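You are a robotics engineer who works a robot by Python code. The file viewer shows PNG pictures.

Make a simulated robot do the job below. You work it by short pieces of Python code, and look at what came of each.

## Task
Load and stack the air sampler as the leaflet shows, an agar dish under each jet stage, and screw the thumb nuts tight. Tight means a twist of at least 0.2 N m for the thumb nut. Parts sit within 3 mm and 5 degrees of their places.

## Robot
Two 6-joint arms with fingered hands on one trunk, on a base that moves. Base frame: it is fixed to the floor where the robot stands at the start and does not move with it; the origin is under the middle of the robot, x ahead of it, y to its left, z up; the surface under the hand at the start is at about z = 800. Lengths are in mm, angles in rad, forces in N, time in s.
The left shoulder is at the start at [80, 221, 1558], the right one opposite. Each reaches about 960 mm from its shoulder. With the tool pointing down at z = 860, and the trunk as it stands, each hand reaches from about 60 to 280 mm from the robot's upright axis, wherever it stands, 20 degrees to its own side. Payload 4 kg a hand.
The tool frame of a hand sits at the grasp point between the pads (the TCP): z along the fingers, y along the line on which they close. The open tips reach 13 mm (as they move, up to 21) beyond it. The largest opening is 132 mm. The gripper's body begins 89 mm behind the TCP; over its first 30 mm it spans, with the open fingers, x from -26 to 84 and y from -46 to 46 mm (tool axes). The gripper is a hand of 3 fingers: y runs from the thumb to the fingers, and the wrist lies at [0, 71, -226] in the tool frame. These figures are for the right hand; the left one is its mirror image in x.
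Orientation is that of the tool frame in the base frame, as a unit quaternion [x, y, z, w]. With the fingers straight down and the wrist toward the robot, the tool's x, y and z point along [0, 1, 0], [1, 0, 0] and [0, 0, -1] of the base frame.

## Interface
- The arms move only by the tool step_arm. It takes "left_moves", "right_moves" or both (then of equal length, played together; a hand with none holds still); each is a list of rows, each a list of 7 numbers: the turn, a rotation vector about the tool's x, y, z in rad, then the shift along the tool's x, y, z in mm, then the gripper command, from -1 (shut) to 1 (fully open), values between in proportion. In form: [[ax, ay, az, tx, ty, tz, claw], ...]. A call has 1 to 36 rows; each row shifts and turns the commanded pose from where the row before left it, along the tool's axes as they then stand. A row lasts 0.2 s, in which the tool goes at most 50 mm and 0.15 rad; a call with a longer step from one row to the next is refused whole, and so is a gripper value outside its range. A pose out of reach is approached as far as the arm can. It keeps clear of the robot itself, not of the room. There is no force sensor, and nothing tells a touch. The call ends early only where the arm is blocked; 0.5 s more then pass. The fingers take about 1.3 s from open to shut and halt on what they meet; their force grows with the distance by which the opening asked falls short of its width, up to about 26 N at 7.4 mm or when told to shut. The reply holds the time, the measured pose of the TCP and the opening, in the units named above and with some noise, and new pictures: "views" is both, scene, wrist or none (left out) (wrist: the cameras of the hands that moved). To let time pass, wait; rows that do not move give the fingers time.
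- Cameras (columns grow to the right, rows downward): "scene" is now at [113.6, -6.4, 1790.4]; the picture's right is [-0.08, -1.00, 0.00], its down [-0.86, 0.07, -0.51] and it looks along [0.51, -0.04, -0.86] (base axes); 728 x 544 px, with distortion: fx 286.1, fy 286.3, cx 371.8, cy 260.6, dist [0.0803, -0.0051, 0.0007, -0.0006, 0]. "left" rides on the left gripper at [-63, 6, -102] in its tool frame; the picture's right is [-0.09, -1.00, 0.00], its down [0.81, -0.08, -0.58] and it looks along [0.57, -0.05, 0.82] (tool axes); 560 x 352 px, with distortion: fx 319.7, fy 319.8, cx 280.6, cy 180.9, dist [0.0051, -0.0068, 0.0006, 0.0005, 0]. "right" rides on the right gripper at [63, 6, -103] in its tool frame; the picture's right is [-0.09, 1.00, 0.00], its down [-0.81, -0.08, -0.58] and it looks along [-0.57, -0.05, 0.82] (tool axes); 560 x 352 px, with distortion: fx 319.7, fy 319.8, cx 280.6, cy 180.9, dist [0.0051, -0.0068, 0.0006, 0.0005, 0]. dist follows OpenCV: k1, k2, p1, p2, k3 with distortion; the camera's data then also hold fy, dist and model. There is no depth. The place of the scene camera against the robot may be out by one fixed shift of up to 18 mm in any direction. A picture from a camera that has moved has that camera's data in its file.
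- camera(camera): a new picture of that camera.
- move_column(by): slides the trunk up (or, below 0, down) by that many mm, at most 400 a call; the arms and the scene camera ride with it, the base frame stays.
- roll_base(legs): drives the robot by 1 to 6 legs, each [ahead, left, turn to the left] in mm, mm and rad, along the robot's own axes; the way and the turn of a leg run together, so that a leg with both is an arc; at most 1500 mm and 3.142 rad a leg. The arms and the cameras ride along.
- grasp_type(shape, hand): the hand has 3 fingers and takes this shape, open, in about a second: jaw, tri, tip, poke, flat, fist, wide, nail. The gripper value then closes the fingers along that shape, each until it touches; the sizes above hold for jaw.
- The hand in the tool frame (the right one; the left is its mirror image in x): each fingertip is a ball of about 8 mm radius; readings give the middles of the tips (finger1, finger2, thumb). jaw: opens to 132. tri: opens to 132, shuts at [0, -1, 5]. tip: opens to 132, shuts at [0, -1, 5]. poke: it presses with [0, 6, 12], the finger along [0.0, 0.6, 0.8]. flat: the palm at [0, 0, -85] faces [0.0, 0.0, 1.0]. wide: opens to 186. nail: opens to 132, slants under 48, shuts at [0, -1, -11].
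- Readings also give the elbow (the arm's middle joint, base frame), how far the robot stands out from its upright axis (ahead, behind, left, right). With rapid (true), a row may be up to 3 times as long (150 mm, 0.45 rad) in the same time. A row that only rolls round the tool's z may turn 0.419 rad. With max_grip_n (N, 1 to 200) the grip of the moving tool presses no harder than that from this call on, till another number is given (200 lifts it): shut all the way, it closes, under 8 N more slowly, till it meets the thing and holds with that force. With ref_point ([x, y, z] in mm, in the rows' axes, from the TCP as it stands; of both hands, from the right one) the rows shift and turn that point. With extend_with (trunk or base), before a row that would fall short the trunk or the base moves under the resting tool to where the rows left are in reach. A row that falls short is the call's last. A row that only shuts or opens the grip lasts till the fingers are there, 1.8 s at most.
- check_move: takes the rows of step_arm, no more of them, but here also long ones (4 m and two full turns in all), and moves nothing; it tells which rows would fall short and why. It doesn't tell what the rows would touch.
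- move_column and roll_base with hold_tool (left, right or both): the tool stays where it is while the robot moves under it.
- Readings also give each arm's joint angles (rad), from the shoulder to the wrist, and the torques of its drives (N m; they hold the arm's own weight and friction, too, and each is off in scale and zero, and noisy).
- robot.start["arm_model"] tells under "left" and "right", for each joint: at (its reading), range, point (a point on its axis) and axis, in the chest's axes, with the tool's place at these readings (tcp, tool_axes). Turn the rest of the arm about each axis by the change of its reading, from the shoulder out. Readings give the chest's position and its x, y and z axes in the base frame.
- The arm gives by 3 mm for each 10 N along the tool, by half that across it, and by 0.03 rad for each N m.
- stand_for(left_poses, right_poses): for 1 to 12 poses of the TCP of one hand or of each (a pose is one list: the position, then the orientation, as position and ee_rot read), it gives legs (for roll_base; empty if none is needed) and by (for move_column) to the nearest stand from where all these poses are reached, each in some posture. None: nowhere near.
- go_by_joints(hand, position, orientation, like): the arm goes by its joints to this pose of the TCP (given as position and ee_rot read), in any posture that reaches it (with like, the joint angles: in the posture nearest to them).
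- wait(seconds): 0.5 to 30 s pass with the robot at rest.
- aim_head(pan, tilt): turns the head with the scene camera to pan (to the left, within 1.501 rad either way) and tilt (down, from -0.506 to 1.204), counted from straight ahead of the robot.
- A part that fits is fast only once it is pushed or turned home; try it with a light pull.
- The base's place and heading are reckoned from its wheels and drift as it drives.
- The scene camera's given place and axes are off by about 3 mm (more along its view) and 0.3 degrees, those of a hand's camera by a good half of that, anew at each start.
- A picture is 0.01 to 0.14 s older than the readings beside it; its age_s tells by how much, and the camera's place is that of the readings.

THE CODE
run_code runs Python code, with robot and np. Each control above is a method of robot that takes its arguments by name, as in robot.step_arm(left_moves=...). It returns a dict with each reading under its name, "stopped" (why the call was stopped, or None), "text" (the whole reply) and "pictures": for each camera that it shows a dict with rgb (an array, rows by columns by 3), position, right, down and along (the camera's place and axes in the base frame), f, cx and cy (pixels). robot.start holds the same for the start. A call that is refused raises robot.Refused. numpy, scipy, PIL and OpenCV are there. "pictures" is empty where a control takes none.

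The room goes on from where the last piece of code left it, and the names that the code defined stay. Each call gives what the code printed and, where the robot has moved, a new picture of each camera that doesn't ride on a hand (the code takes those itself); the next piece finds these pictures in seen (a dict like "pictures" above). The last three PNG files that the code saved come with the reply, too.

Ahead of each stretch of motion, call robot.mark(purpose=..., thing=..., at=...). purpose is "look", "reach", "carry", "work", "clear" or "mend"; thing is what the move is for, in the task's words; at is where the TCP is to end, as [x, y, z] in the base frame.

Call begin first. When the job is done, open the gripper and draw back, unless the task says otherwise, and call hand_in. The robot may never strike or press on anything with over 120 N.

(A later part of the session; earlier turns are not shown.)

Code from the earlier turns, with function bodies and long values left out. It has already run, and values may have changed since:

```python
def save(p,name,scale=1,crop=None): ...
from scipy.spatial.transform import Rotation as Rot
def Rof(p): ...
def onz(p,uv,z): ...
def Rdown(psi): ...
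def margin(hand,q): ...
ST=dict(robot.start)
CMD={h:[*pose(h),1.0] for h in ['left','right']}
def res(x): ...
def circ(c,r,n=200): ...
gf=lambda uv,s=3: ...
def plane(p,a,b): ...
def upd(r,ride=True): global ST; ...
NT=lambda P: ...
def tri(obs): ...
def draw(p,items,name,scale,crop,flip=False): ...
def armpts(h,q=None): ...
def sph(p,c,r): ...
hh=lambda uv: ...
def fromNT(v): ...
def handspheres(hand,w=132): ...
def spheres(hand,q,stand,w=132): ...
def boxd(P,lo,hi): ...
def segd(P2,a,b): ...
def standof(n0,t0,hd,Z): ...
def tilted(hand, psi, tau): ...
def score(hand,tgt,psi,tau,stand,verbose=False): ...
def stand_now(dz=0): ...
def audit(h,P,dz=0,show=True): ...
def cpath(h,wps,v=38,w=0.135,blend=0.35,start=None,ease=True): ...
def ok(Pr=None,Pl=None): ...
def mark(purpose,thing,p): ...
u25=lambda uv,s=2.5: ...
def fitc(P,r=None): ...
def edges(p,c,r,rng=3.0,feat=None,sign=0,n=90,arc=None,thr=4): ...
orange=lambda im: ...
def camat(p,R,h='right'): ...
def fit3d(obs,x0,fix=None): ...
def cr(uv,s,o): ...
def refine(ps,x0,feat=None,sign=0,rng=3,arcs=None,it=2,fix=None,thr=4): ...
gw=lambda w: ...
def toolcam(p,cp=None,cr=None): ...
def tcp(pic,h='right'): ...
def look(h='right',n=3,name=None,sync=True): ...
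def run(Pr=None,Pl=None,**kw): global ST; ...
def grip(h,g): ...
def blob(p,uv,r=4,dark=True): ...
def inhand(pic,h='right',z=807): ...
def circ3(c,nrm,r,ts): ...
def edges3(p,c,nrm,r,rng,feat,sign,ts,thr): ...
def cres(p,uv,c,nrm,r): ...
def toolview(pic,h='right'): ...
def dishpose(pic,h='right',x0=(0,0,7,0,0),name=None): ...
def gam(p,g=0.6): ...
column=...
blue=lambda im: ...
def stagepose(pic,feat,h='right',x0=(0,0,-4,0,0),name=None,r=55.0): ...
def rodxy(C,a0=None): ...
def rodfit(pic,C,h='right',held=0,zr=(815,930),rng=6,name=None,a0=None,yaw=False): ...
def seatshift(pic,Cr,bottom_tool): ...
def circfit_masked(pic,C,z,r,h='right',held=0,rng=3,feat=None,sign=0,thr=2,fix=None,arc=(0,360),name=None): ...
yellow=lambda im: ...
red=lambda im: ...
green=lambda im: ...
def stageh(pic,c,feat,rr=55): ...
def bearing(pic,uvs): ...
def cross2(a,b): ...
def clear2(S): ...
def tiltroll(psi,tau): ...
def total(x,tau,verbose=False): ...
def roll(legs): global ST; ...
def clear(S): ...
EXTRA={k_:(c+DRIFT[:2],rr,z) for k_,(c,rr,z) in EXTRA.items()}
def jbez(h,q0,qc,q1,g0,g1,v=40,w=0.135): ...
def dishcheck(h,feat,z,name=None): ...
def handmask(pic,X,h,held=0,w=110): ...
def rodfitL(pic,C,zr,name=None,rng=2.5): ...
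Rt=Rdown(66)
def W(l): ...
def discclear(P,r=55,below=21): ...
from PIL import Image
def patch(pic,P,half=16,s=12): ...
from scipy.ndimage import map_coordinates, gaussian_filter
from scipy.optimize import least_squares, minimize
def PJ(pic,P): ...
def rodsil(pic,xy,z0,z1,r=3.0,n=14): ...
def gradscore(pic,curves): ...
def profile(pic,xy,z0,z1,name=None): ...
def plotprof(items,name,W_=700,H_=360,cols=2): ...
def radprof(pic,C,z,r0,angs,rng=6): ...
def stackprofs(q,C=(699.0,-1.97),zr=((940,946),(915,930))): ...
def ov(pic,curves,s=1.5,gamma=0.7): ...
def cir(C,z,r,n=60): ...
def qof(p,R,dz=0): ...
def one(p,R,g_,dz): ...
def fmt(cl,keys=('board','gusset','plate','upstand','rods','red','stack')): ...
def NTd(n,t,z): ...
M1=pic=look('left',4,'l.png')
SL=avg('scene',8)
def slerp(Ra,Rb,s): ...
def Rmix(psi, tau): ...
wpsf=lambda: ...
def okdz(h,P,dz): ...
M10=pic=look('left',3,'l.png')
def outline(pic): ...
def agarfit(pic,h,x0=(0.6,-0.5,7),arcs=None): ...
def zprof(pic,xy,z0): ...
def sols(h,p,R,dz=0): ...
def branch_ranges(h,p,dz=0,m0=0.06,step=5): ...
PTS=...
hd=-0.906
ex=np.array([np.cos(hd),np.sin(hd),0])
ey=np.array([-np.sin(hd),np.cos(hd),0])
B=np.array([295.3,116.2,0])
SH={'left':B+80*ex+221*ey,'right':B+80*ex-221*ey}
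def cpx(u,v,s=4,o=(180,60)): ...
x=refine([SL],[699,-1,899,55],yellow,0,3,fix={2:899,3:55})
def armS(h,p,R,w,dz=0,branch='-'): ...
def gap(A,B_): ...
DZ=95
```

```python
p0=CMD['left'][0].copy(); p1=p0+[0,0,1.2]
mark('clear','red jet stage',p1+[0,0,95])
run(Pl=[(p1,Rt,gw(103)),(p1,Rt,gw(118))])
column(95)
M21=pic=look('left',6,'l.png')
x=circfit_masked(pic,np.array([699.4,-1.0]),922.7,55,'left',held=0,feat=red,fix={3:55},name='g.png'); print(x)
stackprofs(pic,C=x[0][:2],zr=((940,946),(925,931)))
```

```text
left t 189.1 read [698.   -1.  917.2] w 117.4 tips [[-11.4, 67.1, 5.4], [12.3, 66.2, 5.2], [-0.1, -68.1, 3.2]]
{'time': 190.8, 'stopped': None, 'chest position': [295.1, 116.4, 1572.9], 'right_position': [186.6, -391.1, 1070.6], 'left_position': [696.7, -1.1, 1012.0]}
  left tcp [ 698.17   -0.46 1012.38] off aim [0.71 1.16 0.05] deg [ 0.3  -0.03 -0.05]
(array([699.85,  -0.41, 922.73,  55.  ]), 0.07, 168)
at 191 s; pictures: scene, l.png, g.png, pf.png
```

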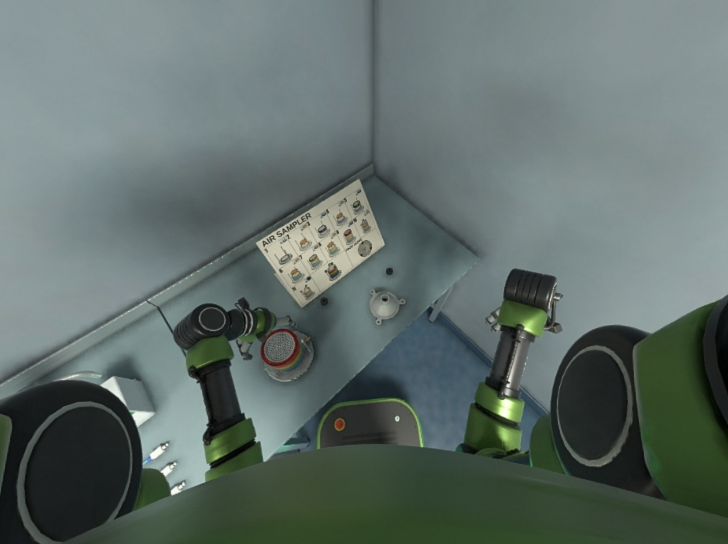

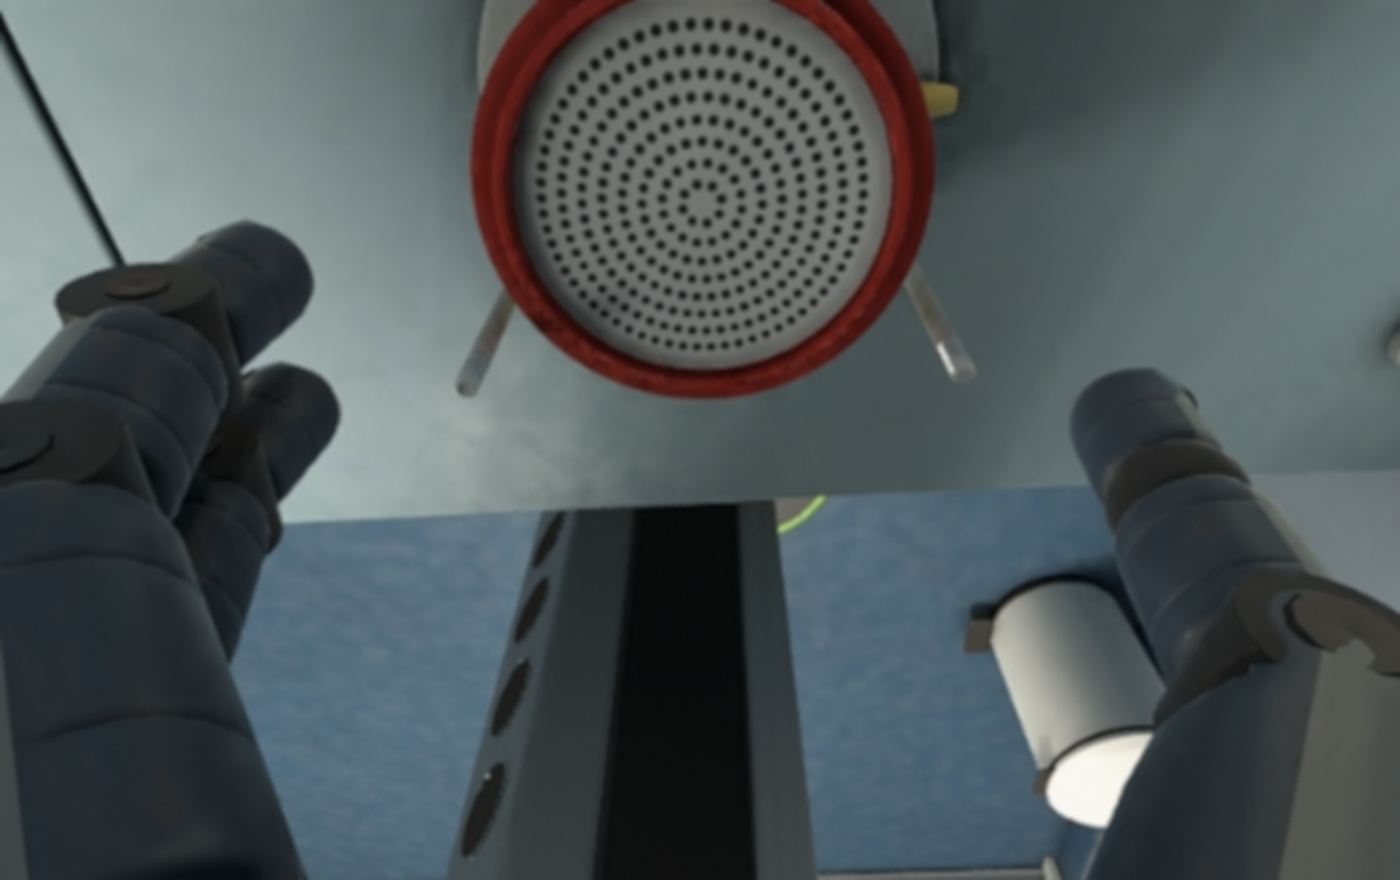

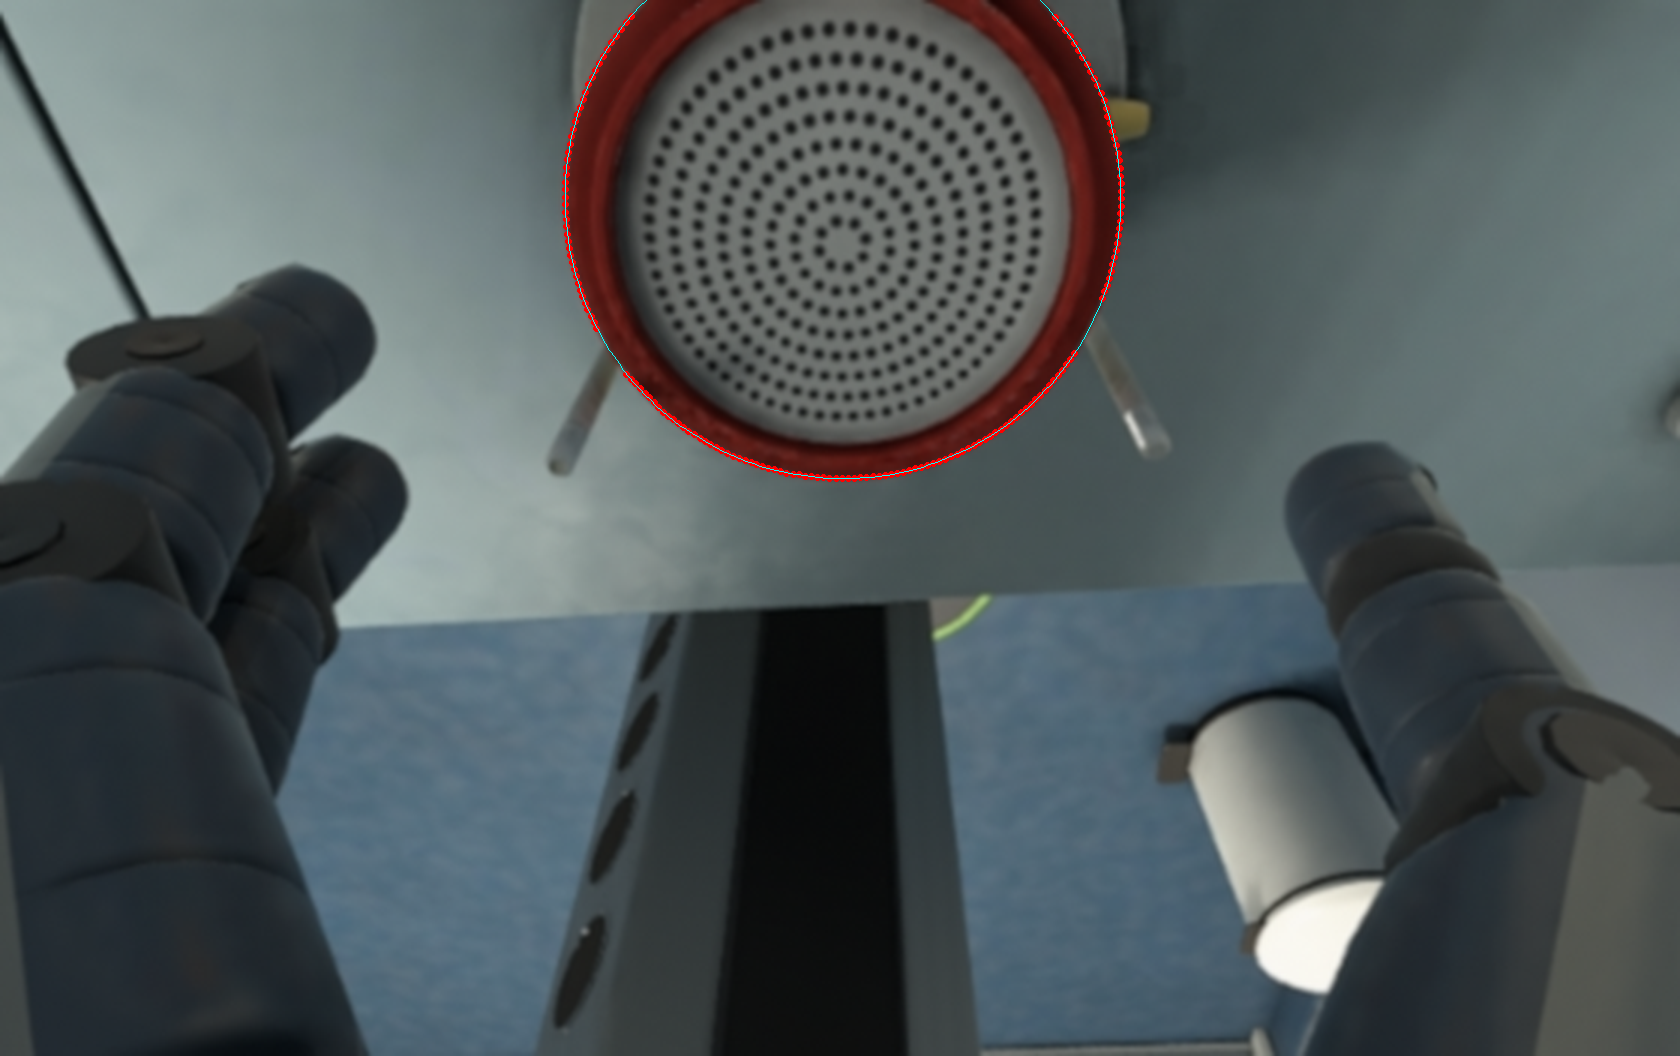

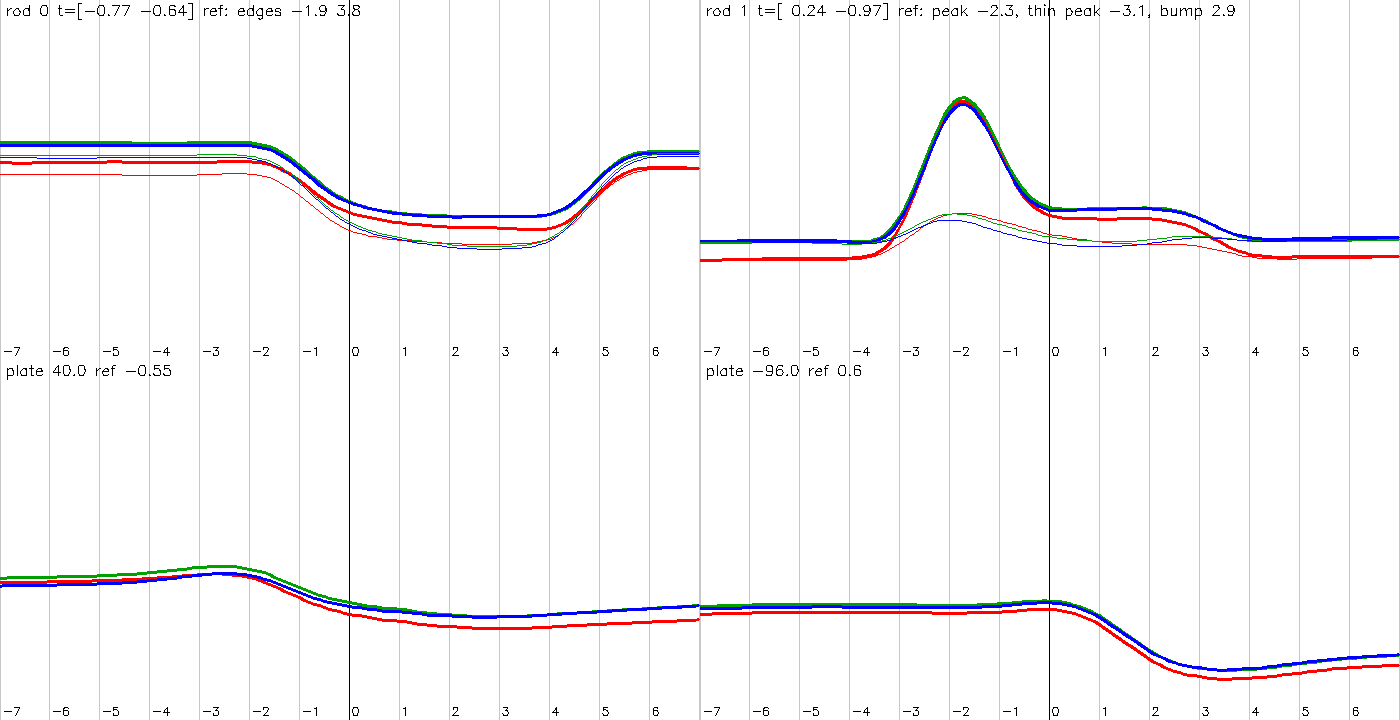

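```python
EXTRA.pop('dish',None); EXTRA['stack']=(np.array([699.6,-1.0]),56,927)
pic=look('right',2)
CN=np.array([528.5,-323,0]); Rc=Rdown(71)
EXTRA['spout']=(CN[:2],16,875); EXTRA['cone']=(CN[:2],45,830)
P=cpath('right',W([([440,-345,985],Rdown(68),gw(120)),(CN+[0,0,935],Rc,gw(124)),(CN+[0,0,890],Rc,gw(124),20)]))
audit('right',P); ok(Pr=P)
for p,R,_ in P: print(np.round(p))
```

```text
right tcp [ 188.21 -392.55 1068.13] off aim [ 4.82  1.37 -5.87] deg [-0.01  0.09  0.11]
right 14 rows; joint margin 0.33 (j4) max dq 0.13 {'table': 77, 'spout': 46, 'cone': 52}
[ 198. -391. 1065.]
[ 224. -386. 1056.]
[ 260. -379. 1044.]
[ 296. -372. 1033.]
[ 331. -366. 1021.]
[ 367. -359. 1009.]
[ 403. -352.  997.]
[ 438. -345.  984.]
[ 471. -337.  967.]
[ 503. -329.  949.]
[ 523. -324.  930.]
[ 528. -323.  910.]
[ 528. -323.  896.]
[ 528. -323.  890.]
at 191 s; pictures: scene
```

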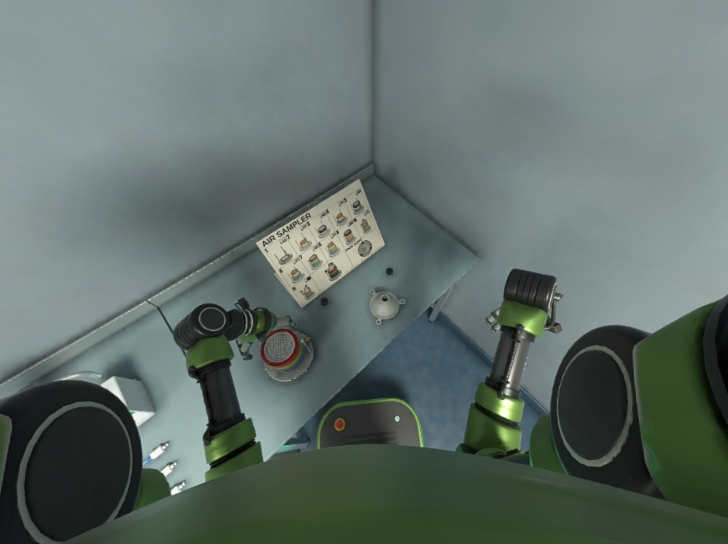

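```python
mark('reach','inlet cone',CN+[0,0,814])
run(Pr=P)
print(ST['chest position'],ST['right_joint angles'])
N1=pic=look('right',6,'r.png')
```

```text
right t 194.2 read [ 529.7 -321.5  893. ] w 124.7 tips [[12.0, 69.9, 5.9], [-12.1, 69.3, 6.3], [0.0, -70.8, 3.3]]
[297.8, 115.9, 1572.2] [-0.478, 0.12, 0.0, 1.309, -0.705, -1.398, -1.55]
  right tcp [ 529.29 -322.52  890.97] off aim [0.79 0.48 0.97] deg [ 0.06 -0.19  0.06]
at 194 s; pictures: scene, r.png
```

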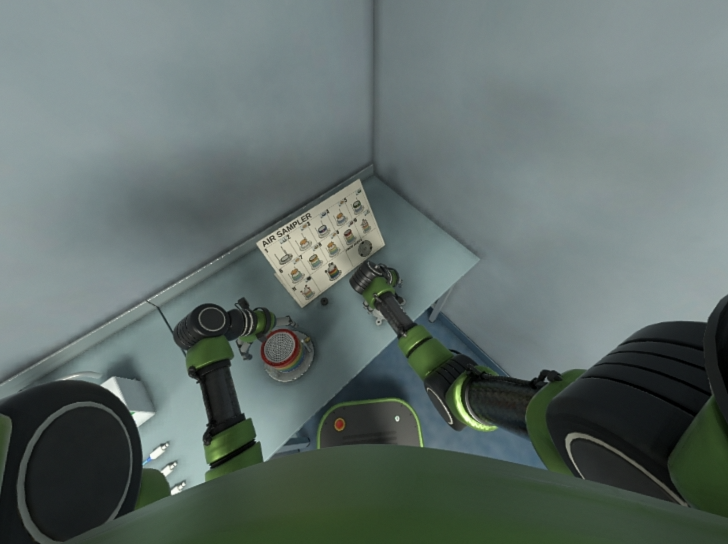

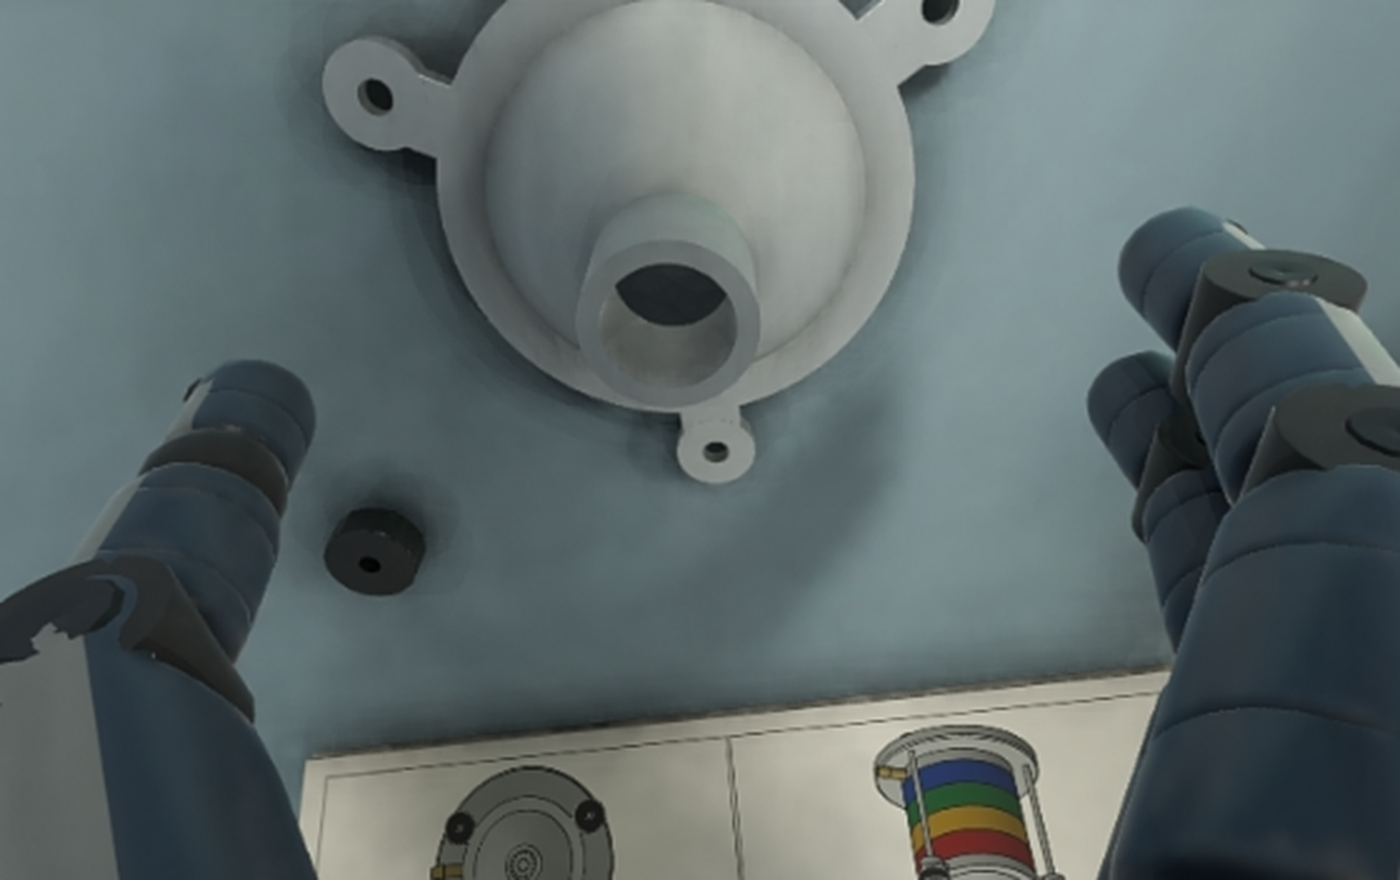

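```python
def u25_(u,v): return (np.array([u,v],float)+0.5)/2.5-0.5
H=[u25_(376,96),u25_(716,451),u25_(940,6)]
for z in (806,808,810,812,814):
    Pz=np.array([np.ravel(onz(N1,h,z)) for h in H]); cc=Pz.mean(0)
    print(z,np.round(cc,1),np.round(np.linalg.norm(Pz-cc,axis=1),2),np.round(np.degrees(np.arctan2(*(Pz-cc)[:,1::-1].T)),1))
def edgefit(pic,x0,arcs=[(0,360)],rng=2.5,fix={},feat=None,sign=0,thr=2,it=3,n=90):
    "circle fit by strongest radial edge; returns x, rms, pts"
    im=pic['rgb'].astype(float); F=feat(im) if feat else im.mean(2)
    x=np.array(x0,float)
    for k_,v_ in fix.items(): x[k_]=v_
    ang=np.radians(np.concatenate([np.linspace(a,b,max(4,int(n*(b-a)/360))) for a,b in arcs]))
    free=[i for i in range(4) if i not in fix]
    for i_ in range(it):
        pts=[]
        rr=rng if i_==0 else max(rng*0.6,1.2)
        U=PJ(pic,np.c_[x[0]+x[3]*np.cos(ang),x[1]+x[3]*np.sin(ang),np.full(len(ang),x[2])])
        U2=PJ(pic,np.c_[x[0]+x[3]*np.cos(ang+0.01),x[1]+x[3]*np.sin(ang+0.01),np.full(len(ang),x[2])])
        Uc=PJ(pic,[x[:3]])[0]
        for u,u2 in zip(U,U2):
            t=(u2-u)/np.linalg.norm(u2-u); nn=np.array([t[1],-t[0]]); nn*=np.sign(nn@(u-Uc))
            s=np.arange(-rr,rr+.01,0.1)
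            if not(2<u[0]<F.shape[1]-3 and 2<u[1]<F.shape[0]-3): continue
            f=lambda o: np.mean([map_coordinates(F,[u[1]+(s+o)*nn[1]+w*t[1],u[0]+(s+o)*nn[0]+w*t[0]],order=1,mode='nearest') for w in (-0.5,0,0.5)],0)
            gr=f(0.6)-f(-0.6); gr=np.abs(gr) if sign==0 else gr*sign
            j=gr.argmax()
            if gr[j]<thr or j==0 or j==len(s)-1: continue
            m=(gr>0.7*gr[j])&(np.abs(s-s[j])<1.2); sj=(s[m]*(gr[m]-0.7*gr[j])).sum()/(gr[m]-0.7*gr[j]).sum()
            pts.append(u+sj*nn)
        pts=np.array(pts)
        D=np.array([np.ravel(onz(pic,p_,pic['position'][2]-100)) for p_ in pts])-pic['position']
        def res(y):
            xx=x.copy(); xx[free]=y
            Q=pic['position']+D*((pic['position'][2]-xx[2])/100)
            return (np.hypot(Q[:,0]-xx[0],Q[:,1]-xx[1])-xx[3])*150/(pic['position'][2]-xx[2])
        s_=least_squares(res,x[free],loss='soft_l1',f_scale=0.1); x[free]=s_.x
    return np.round(x,2),round(float(np.median(np.abs(s_.fun))),3),len(pts)
fl=edgefit(N1,[530.5,-325.5,811,55],[(0,80),(215+25,325)],4,{3:55}); print('flange',fl)
C=fl[0]
cb=edgefit(N1,[C[0],C[1],C[2],43.5],[(0,360)],3,{2:C[2]}); print('cone base',cb)
for z in (860,865,870,875,880): print(z,np.round(onz(N1,u25_(668,324),z),1))
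Image.fromarray(ov(N1,[(cir(C,C[2],55),(255,0,0)),(cir(cb[0],C[2],cb[0][3]),(0,255,0))],2.5,1)).save('g.png')
```

```text
806 [ 526.2 -327.4  806. ] [69.97 69.56 69.78] [-135.9  -16.   103.8]
808 [ 525.6 -327.1  808. ] [69.22 68.81 69.04] [-135.9  -16.   103.8]
810 [ 525.  -326.8  810. ] [68.47 68.07 68.29] [-135.9  -16.   103.8]
812 [ 524.4 -326.4  812. ] [67.72 67.33 67.55] [-135.9  -16.   103.8]
814 [ 523.9 -326.1  814. ] [66.98 66.59 66.8 ] [-135.9  -16.   103.8]
flange (array([ 527.95, -324.89,  813.36,   55.  ]), 0.507, 29)
cone base (array([ 526.3 , -325.41,  813.36,   43.1 ]), 0.32, 57)
860 [[ 528.3 -328.7  860. ]]
865 [[ 526.2 -327.5  865. ]]
870 [[ 524.  -326.3  870. ]]
875 [[ 521.9 -325.1  875. ]]
880 [[ 519.7 -323.9  880. ]]
at 194 s; pictures: g.png
```

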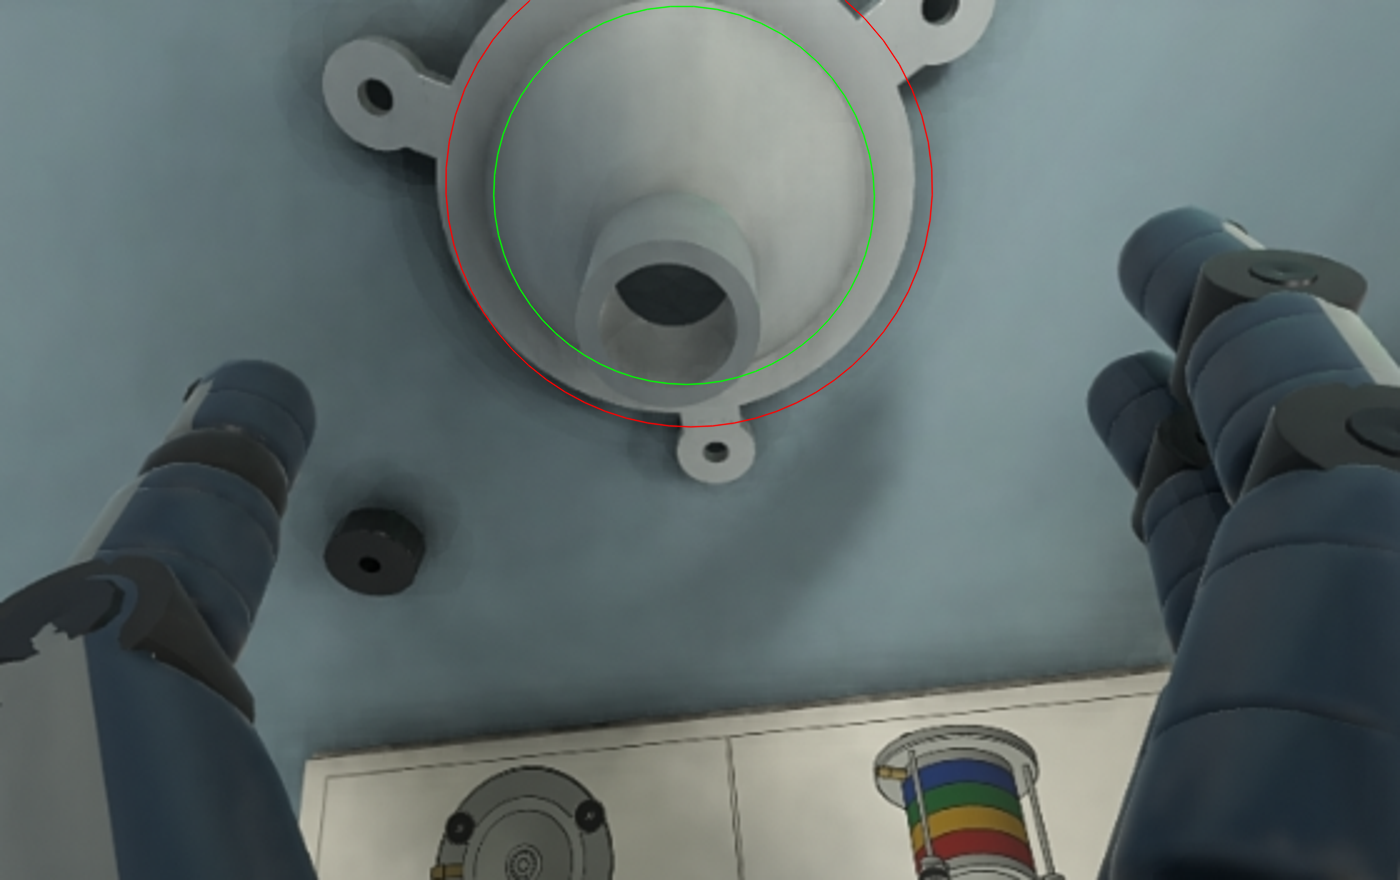

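```python
fl=edgefit(N1,[526.2,-327.4,806,55],[(0,90),(240,325)],4,{3:55}); print('flange',fl)
C=fl[0]
cb=edgefit(N1,[C[0],C[1],C[2],43.5],[(20,300)],4,{2:C[2]}); print('cone base',cb)
so=edgefit(N1,[C[0],C[1],865,15],[(0,360)],3,{0:C[0],1:C[1]}); print('spout outer',so)
si=edgefit(N1,[C[0],C[1],865,11.3],[(0,360)],3,{2:so[0][2]}); print('spout inner',si)
cur=[(cir(C,C[2],55),(255,0,0)),(cir(cb[0],C[2],cb[0][3]),(0,255,0)),(cir(so[0],so[0][2],so[0][3]),(0,255,255)),(cir(si[0],si[0][2],si[0][3]),(0,255,255))]
for zz in (840,845): cur.append((cir(C,zz,so[0][3]),(255,255,0)))
HH=[]
for a in (-135.9,-16,103.8):
    h0=[C[0]+70*np.cos(np.radians(a)),C[1]+70*np.sin(np.radians(a)),C[2]]
    hf=edgefit(N1,h0+[4],[(0,360)],2,{2:C[2]},sign=1,n=40); eo=edgefit(N1,h0+[12],[(a-110,a+110)],3,{2:C[2]},n=60)
    print(a,hf,eo); HH.append(hf[0]); cur+= [(cir(hf[0],C[2],hf[0][3]),(255,0,0)),(cir(eo[0],C[2],eo[0][3]),(255,0,255))]
im=ov(N1,cur,5,1); Image.fromarray(im[0:1250,600:2050]).save('g.png')
```

```text
flange (array([ 525.34, -327.17,  808.64,   55.  ]), 0.036, 43)
cone base (array([ 525.27, -326.93,  808.64,   43.54]), 0.132, 60)
spout outer (array([ 525.34, -327.17,  863.97,   14.34]), 0.217, 57)
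spout inner (array([ 526.4 , -327.61,  863.97,   11.29]), 0.227, 72)
-135.9 (array([ 475.93, -375.34,  808.64,    3.69]), 0.042, 40) (array([ 475.94, -374.33,  808.64,   11.76]), 0.132, 28)
-16 (array([ 591.63, -346.11,  808.64,    3.56]), 0.033, 40) (array([ 591.5 , -346.03,  808.64,   11.04]), 0.046, 36)
103.8 (array([ 508.72, -260.11,  808.64,    3.72]), 0.035, 19) (array([ 508.5 , -260.38,  808.64,   11.3 ]), 0.02, 12)
at 194 s; pictures: g.png
```

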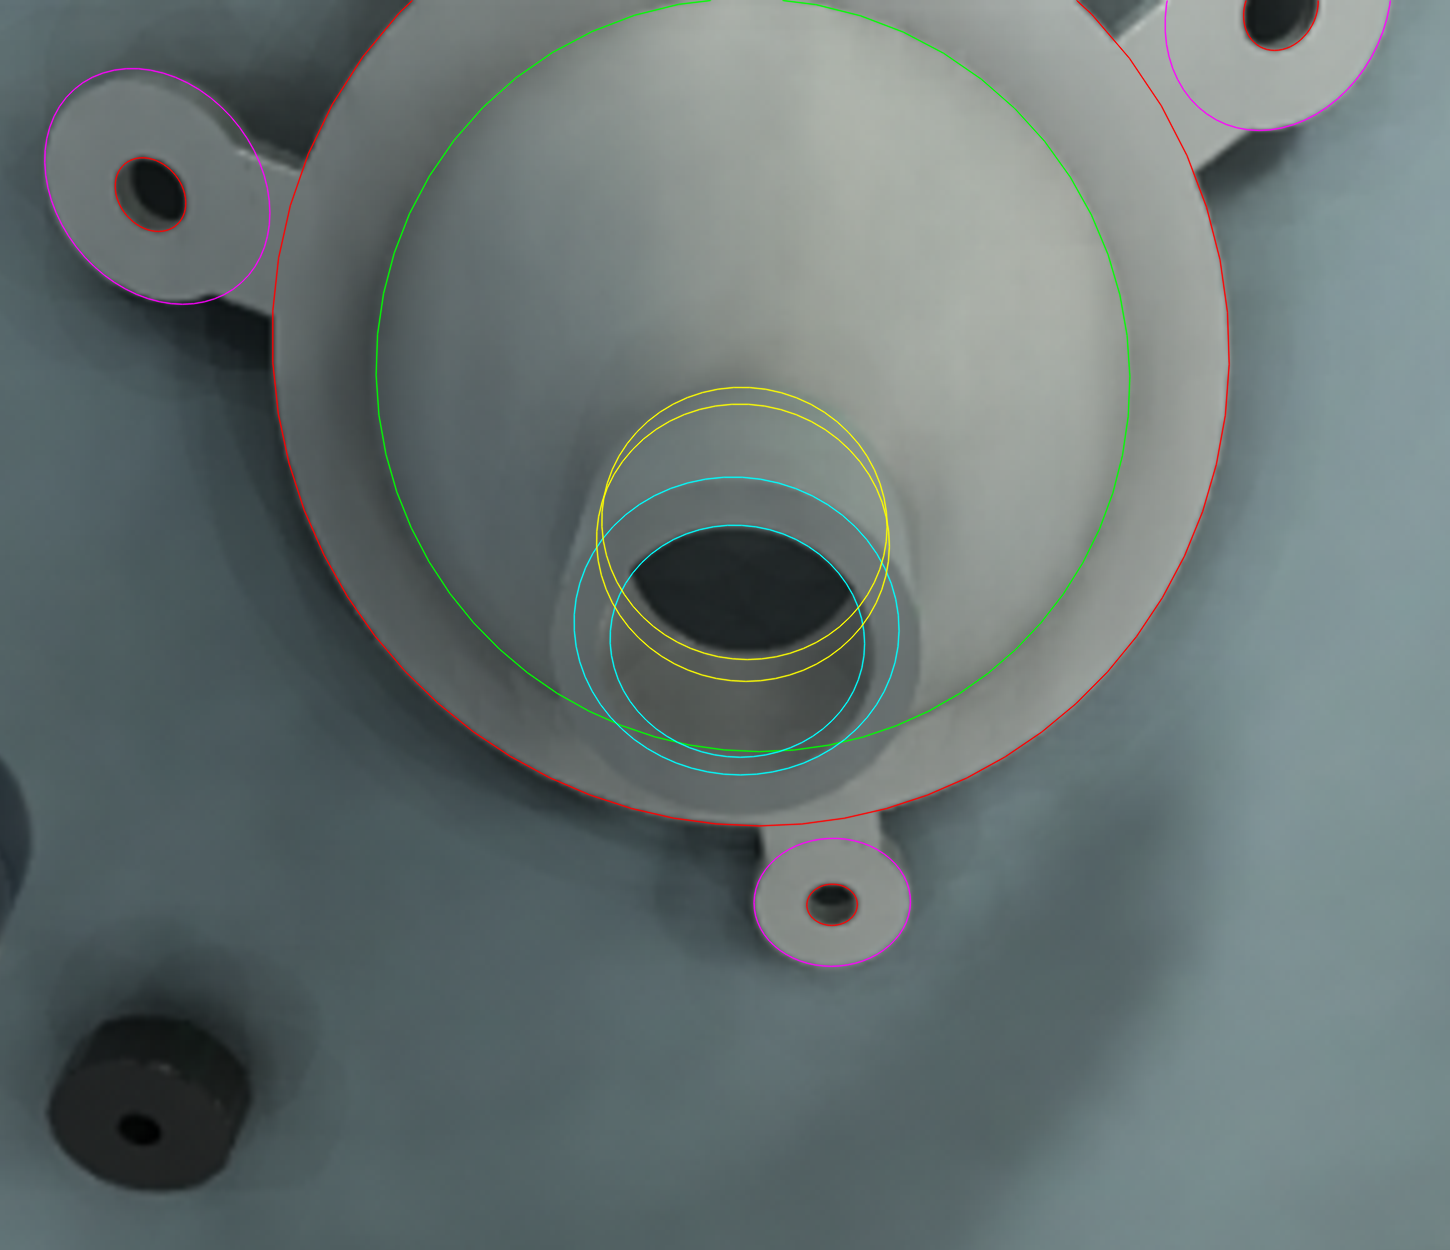

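```python
so=edgefit(N1,[C[0],C[1],867,16],[(-100,70)],4,{0:C[0],1:C[1]}); print('spout outer',so)
si=edgefit(N1,[C[0],C[1],867,12],[(0,360)],3,{0:C[0],1:C[1]}); print('spout inner',si)
cur=[(cir(so[0],so[0][2],so[0][3]),(0,255,255)),(cir(si[0],si[0][2],si[0][3]),(255,0,0)),(cir(C,843,so[0][3]),(255,255,0)),(cir(C,843,si[0][3]),(0,255,0))]
im=ov(N1,cur,5,1); Image.fromarray(im[300:900,1000:1700]).save('g.png')
n3=edgefit(N1,list(np.ravel(onz(N1,u25_(370,565),814.3)))+[2.7],[(0,360)],2,{2:814.3},sign=1,n=40); print('nut3 hole',n3)
AX=np.array([699.0,-1.6,0])
for psi in (75,80,85,90):
    for z in (980,1000,1020):
        q_,_=armS('right',AX+[0,0,z],Rdown(psi),40); print(psi,z,None if q_ is None else (np.round(q_,2),round(margin('right',q_)[0],2)))
```

```text
spout outer (array([ 525.34, -327.17,  868.51,   15.97]), 0.118, 37)
spout inner (array([ 525.34, -327.17,  868.6 ,   11.84]), 0.132, 88)
nut3 hole (array([ 582.81, -457.13,  814.3 ,    3.16]), 0.025, 40)
75 980 (array([-1.16,  0.55,  0.  ,  0.93, -0.61, -1.82, -1.1 ]), np.float64(0.18))
75 1000 (array([-1.16,  0.54,  0.  ,  1.01, -0.62, -1.88, -1.14]), np.float64(0.13))
75 1020 (array([-1.16,  0.53,  0.  ,  1.08, -0.64, -1.93, -1.18]), np.float64(0.08))
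80 980 (array([-1.17,  0.53,  0.  ,  0.97, -0.64, -1.79, -1.18]), np.float64(0.22))
80 1000 (array([-1.17,  0.52,  0.  ,  1.04, -0.65, -1.84, -1.22]), np.float64(0.17))
80 1020 (array([-1.17,  0.51,  0.  ,  1.11, -0.66, -1.89, -1.26]), np.float64(0.12))
85 980 (array([-1.17,  0.51,  0.  ,  1.  , -0.66, -1.75, -1.25]), np.float64(0.26))
85 1000 (array([-1.17,  0.5 ,  0.  ,  1.08, -0.66, -1.8 , -1.3 ]), np.float64(0.21))
85 1020 (array([-1.17,  0.49,  0.  ,  1.14, -0.67, -1.85, -1.33]), np.float64(0.16))
90 980 (array([-1.18,  0.49,  0.  ,  1.04, -0.67, -1.71, -1.33]), np.float64(0.3))
90 1000 (array([-1.18,  0.48,  0.  ,  1.11, -0.68, -1.76, -1.37]), np.float64(0.25))
90 1020 (array([-1.18,  0.47,  0.  ,  1.17, -0.69, -1.8 , -1.41]), np.float64(0.2))
at 194 s; pictures: g.png
```

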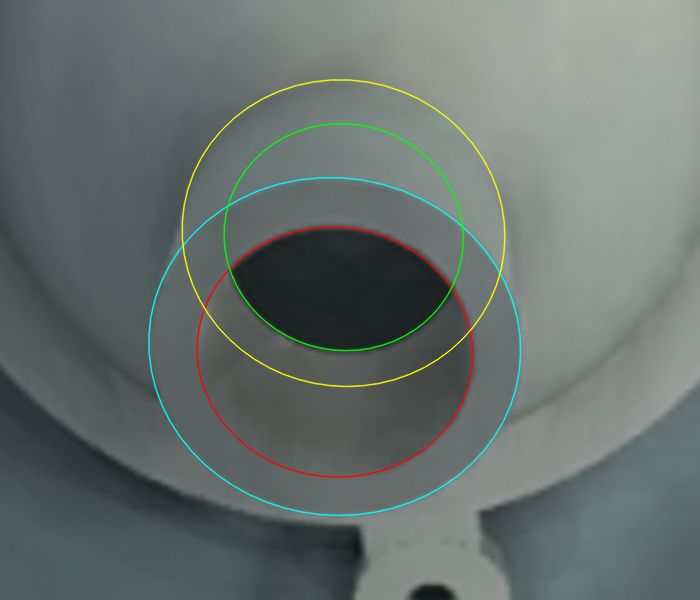

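```python
Rc=Rdown(80); CN=np.array([525.35,-327.15,0])
t=CN-1.1*Rc[:,1]+[0,0,858.5]
EXTRA.pop('spout'); EXTRA.pop('cone')
P=cpath('right',W([(t+[0,0,20],Rdown(77),gw(70),8),(t,Rc,gw(44),7)]))
for p,R,g_ in P: print(np.round(p,1),round((g_+1)*66))
mark('reach','inlet cone',t)
run(Pr=P)
N2=pic=look('right',6,'r.png')
p,R=tcp(pic,'right')
so=edgefit(pic,[CN[0],CN[1],868.6,11.9],[(0,360)],4,{3:11.9}); print('spout',so,'in tool',R.T@(so[0][:3]-p))
fl=edgefit(pic,[CN[0],CN[1],808.6,55],[(120,205)],4,{3:55,2:so[0][2]-60}); print('flange',fl)
```

```text
[ 528.9 -323.1  889.8] 119
[ 527.9 -324.4  886.8] 106
[ 526.5 -326.4  882.5] 88
[ 525.5 -327.7  877.4] 72
[ 525.2 -328.2  871.4] 61
[ 525.2 -328.2  864.9] 52
[ 525.2 -328.2  860.3] 46
[ 525.2 -328.2  858.5] 44
right t 196.4 read [ 524.4 -328.   858.8] w 43.6 tips [[11.9, 28.8, 4.6], [-11.9, 29.1, 4.5], [0.3, -30.3, 3.5]]
  right tcp [ 525.16 -329.33  858.98] off aim [ 0.01 -1.1   0.48] deg [-0.07  0.04 -0.25]
spout (array([ 525.95, -327.88,  869.13,   11.9 ]), 0.05, 90) in tool [ -0.51   1.55 -10.15]
flange (array([ 525.81, -328.  ,  809.13,   55.  ]), 0.034, 7)
at 196 s; pictures: scene, r.png
```

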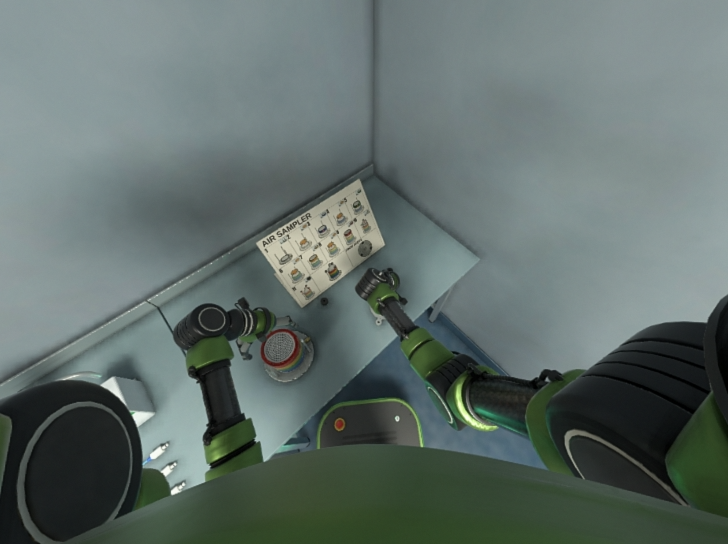

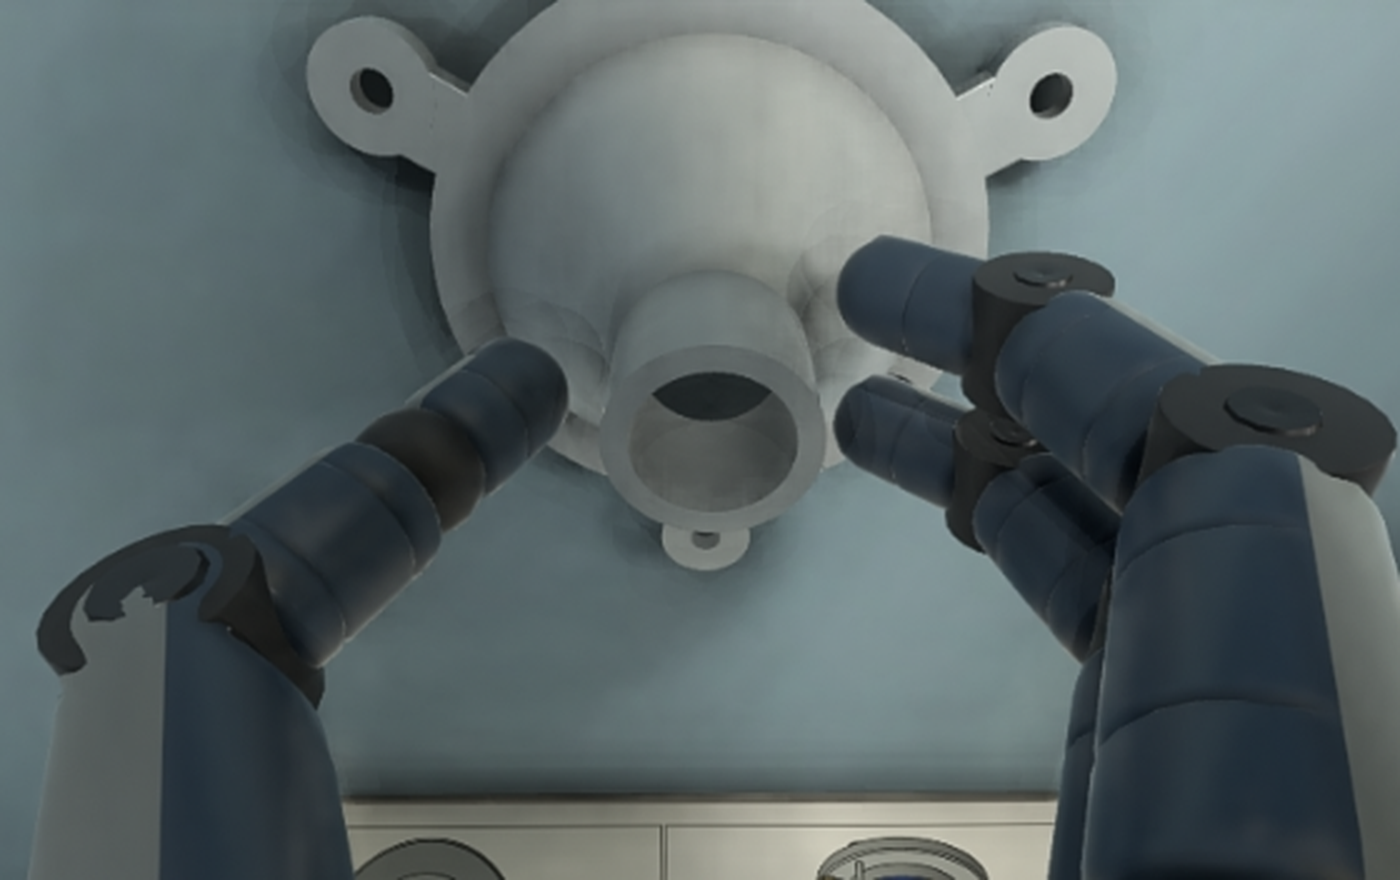

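```python
def conepose(pic,h='right',x0=None,name=None):
    "6-dof pose of the cone (origin: flange top centre) in the tool frame, by edges"
    T_=toolview(pic,h); im=pic['rgb'].astype(float).mean(2)
    x=np.array(x0,float)   # x,y,z, rx,ry, yaw(deg of first ear in tool)
    def curves(x):
        Rm=Rot.from_rotvec([x[3],x[4],0]).as_matrix(); out=[]
        def c_(cx,cy,z,r,a0,a1,n,sg): 
            a=np.radians(np.linspace(a0,a1,n)); out.append((np.c_[cx+r*np.cos(a),cy+r*np.sin(a),np.full(n,z)]@Rm.T+x[:3],np.array([cx,cy,z])@Rm.T+x[:3],sg))
        for k in range(3):
            a=x[5]+120*k; cx,cy=HR*np.cos(np.radians(a)),HR*np.sin(np.radians(a))
            far=np.cos(np.radians(a))<-0.5
            c_(cx,cy,0,3.7,100 if far else 0,260 if far else 360,12 if far else 30,1)
        c_(0,0,-60,11.9,0,360,40,0)
        return out
    for it,rng in enumerate((4,2,1.3)):
        obs=[]
        for ci,(cv_,cc,sg) in enumerate(curves(x)):
            U=PJ(T_,cv_); Uc=PJ(T_,[cc])[0]; tt=np.gradient(U,axis=0); tt/=np.linalg.norm(tt,axis=1)[:,None]
            for i,(u,t) in enumerate(zip(U,tt)):
                nn=np.array([t[1],-t[0]]); nn*=np.sign(nn@(u-Uc)); s=np.arange(-rng,rng+.01,0.1)
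                f=lambda o: map_coordinates(im,[u[1]+(s+o)*nn[1],u[0]+(s+o)*nn[0]],order=1,mode='nearest')
                gr=f(0.6)-f(-0.6); gr=np.abs(gr) if sg==0 else gr*sg; j=gr.argmax()
                if gr[j]<3 or j in (0,len(s)-1): continue
                m=(gr>0.7*gr[j])&(np.abs(s-s[j])<1.2); sj=(s[m]*(gr[m]-0.7*gr[j])).sum()/(gr[m]-0.7*gr[j]).sum()
                obs.append((ci,i,u+sj*nn,nn))
        def res(y):
            cs=[PJ(T_,c[0]) for c in curves(y)]
            return np.array([(cs[ci][i]-u)@nn for ci,i,u,nn in obs])
        s_=least_squares(res,x,loss='soft_l1',f_scale=0.2,x_scale=[1,1,1,.01,.01,1]); x=s_.x
    print('  cone in tool',np.round(x[:3],2),'tilt deg',np.round(np.degrees(x[3:5]),2),'ear',round(x[5],2),'n',len(obs),'res',round(float(np.median(np.abs(s_.fun))),2))
    if name: Image.fromarray(ov(T_,[(c[0],(255,0,0)) for c in curves(x)],3,1)).save(name)
    return x
HR=69.0
# in the tool frame the angle runs the other way: tool x is at psi+90, tool y at psi
xc=conepose(N2,'right',[-0.5,1.5,49.85,0,0,170-103.8])
p0=CMD['right'][0]; gc=gw(22)
run(Pr=[(p0,Rc,gc)])
mark('carry','inlet cone',AX+[0,0,981])
run(Pr=cpath('right',W([(p0+[0,0,25],Rc,gc,12)])))
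N3=pic=look('right',6)
xc=conepose(N3,'right',xc,'r.png')
```

```text
cone in tool [-0.37  1.47 49.22] tilt deg [ 0.09 -0.17] ear 65.76 n 108 res 0.3
right t 197.3 read [ 524.5 -328.4  860.2] w 26.2 tips [[12.2, 21.3, 5.0], [-12.0, 23.1, 5.2], [-0.4, -22.3, 3.5]]
right t 198.6 read [ 524.2 -327.4  885.4] w 26.0 tips [[12.4, 18.1, 5.1], [-12.0, 21.5, 4.8], [0.0, -19.5, 2.9]]
  right tcp [ 524.55 -328.73  883.69] off aim [-0.61  0.6  -0.3 ] deg [0.05 0.19 0.31]
  cone in tool [-0.82  0.43 49.7 ] tilt deg [1.76 0.77] ear 65.04 n 96 res 0.12
at 199 s; pictures: scene, r.png
```

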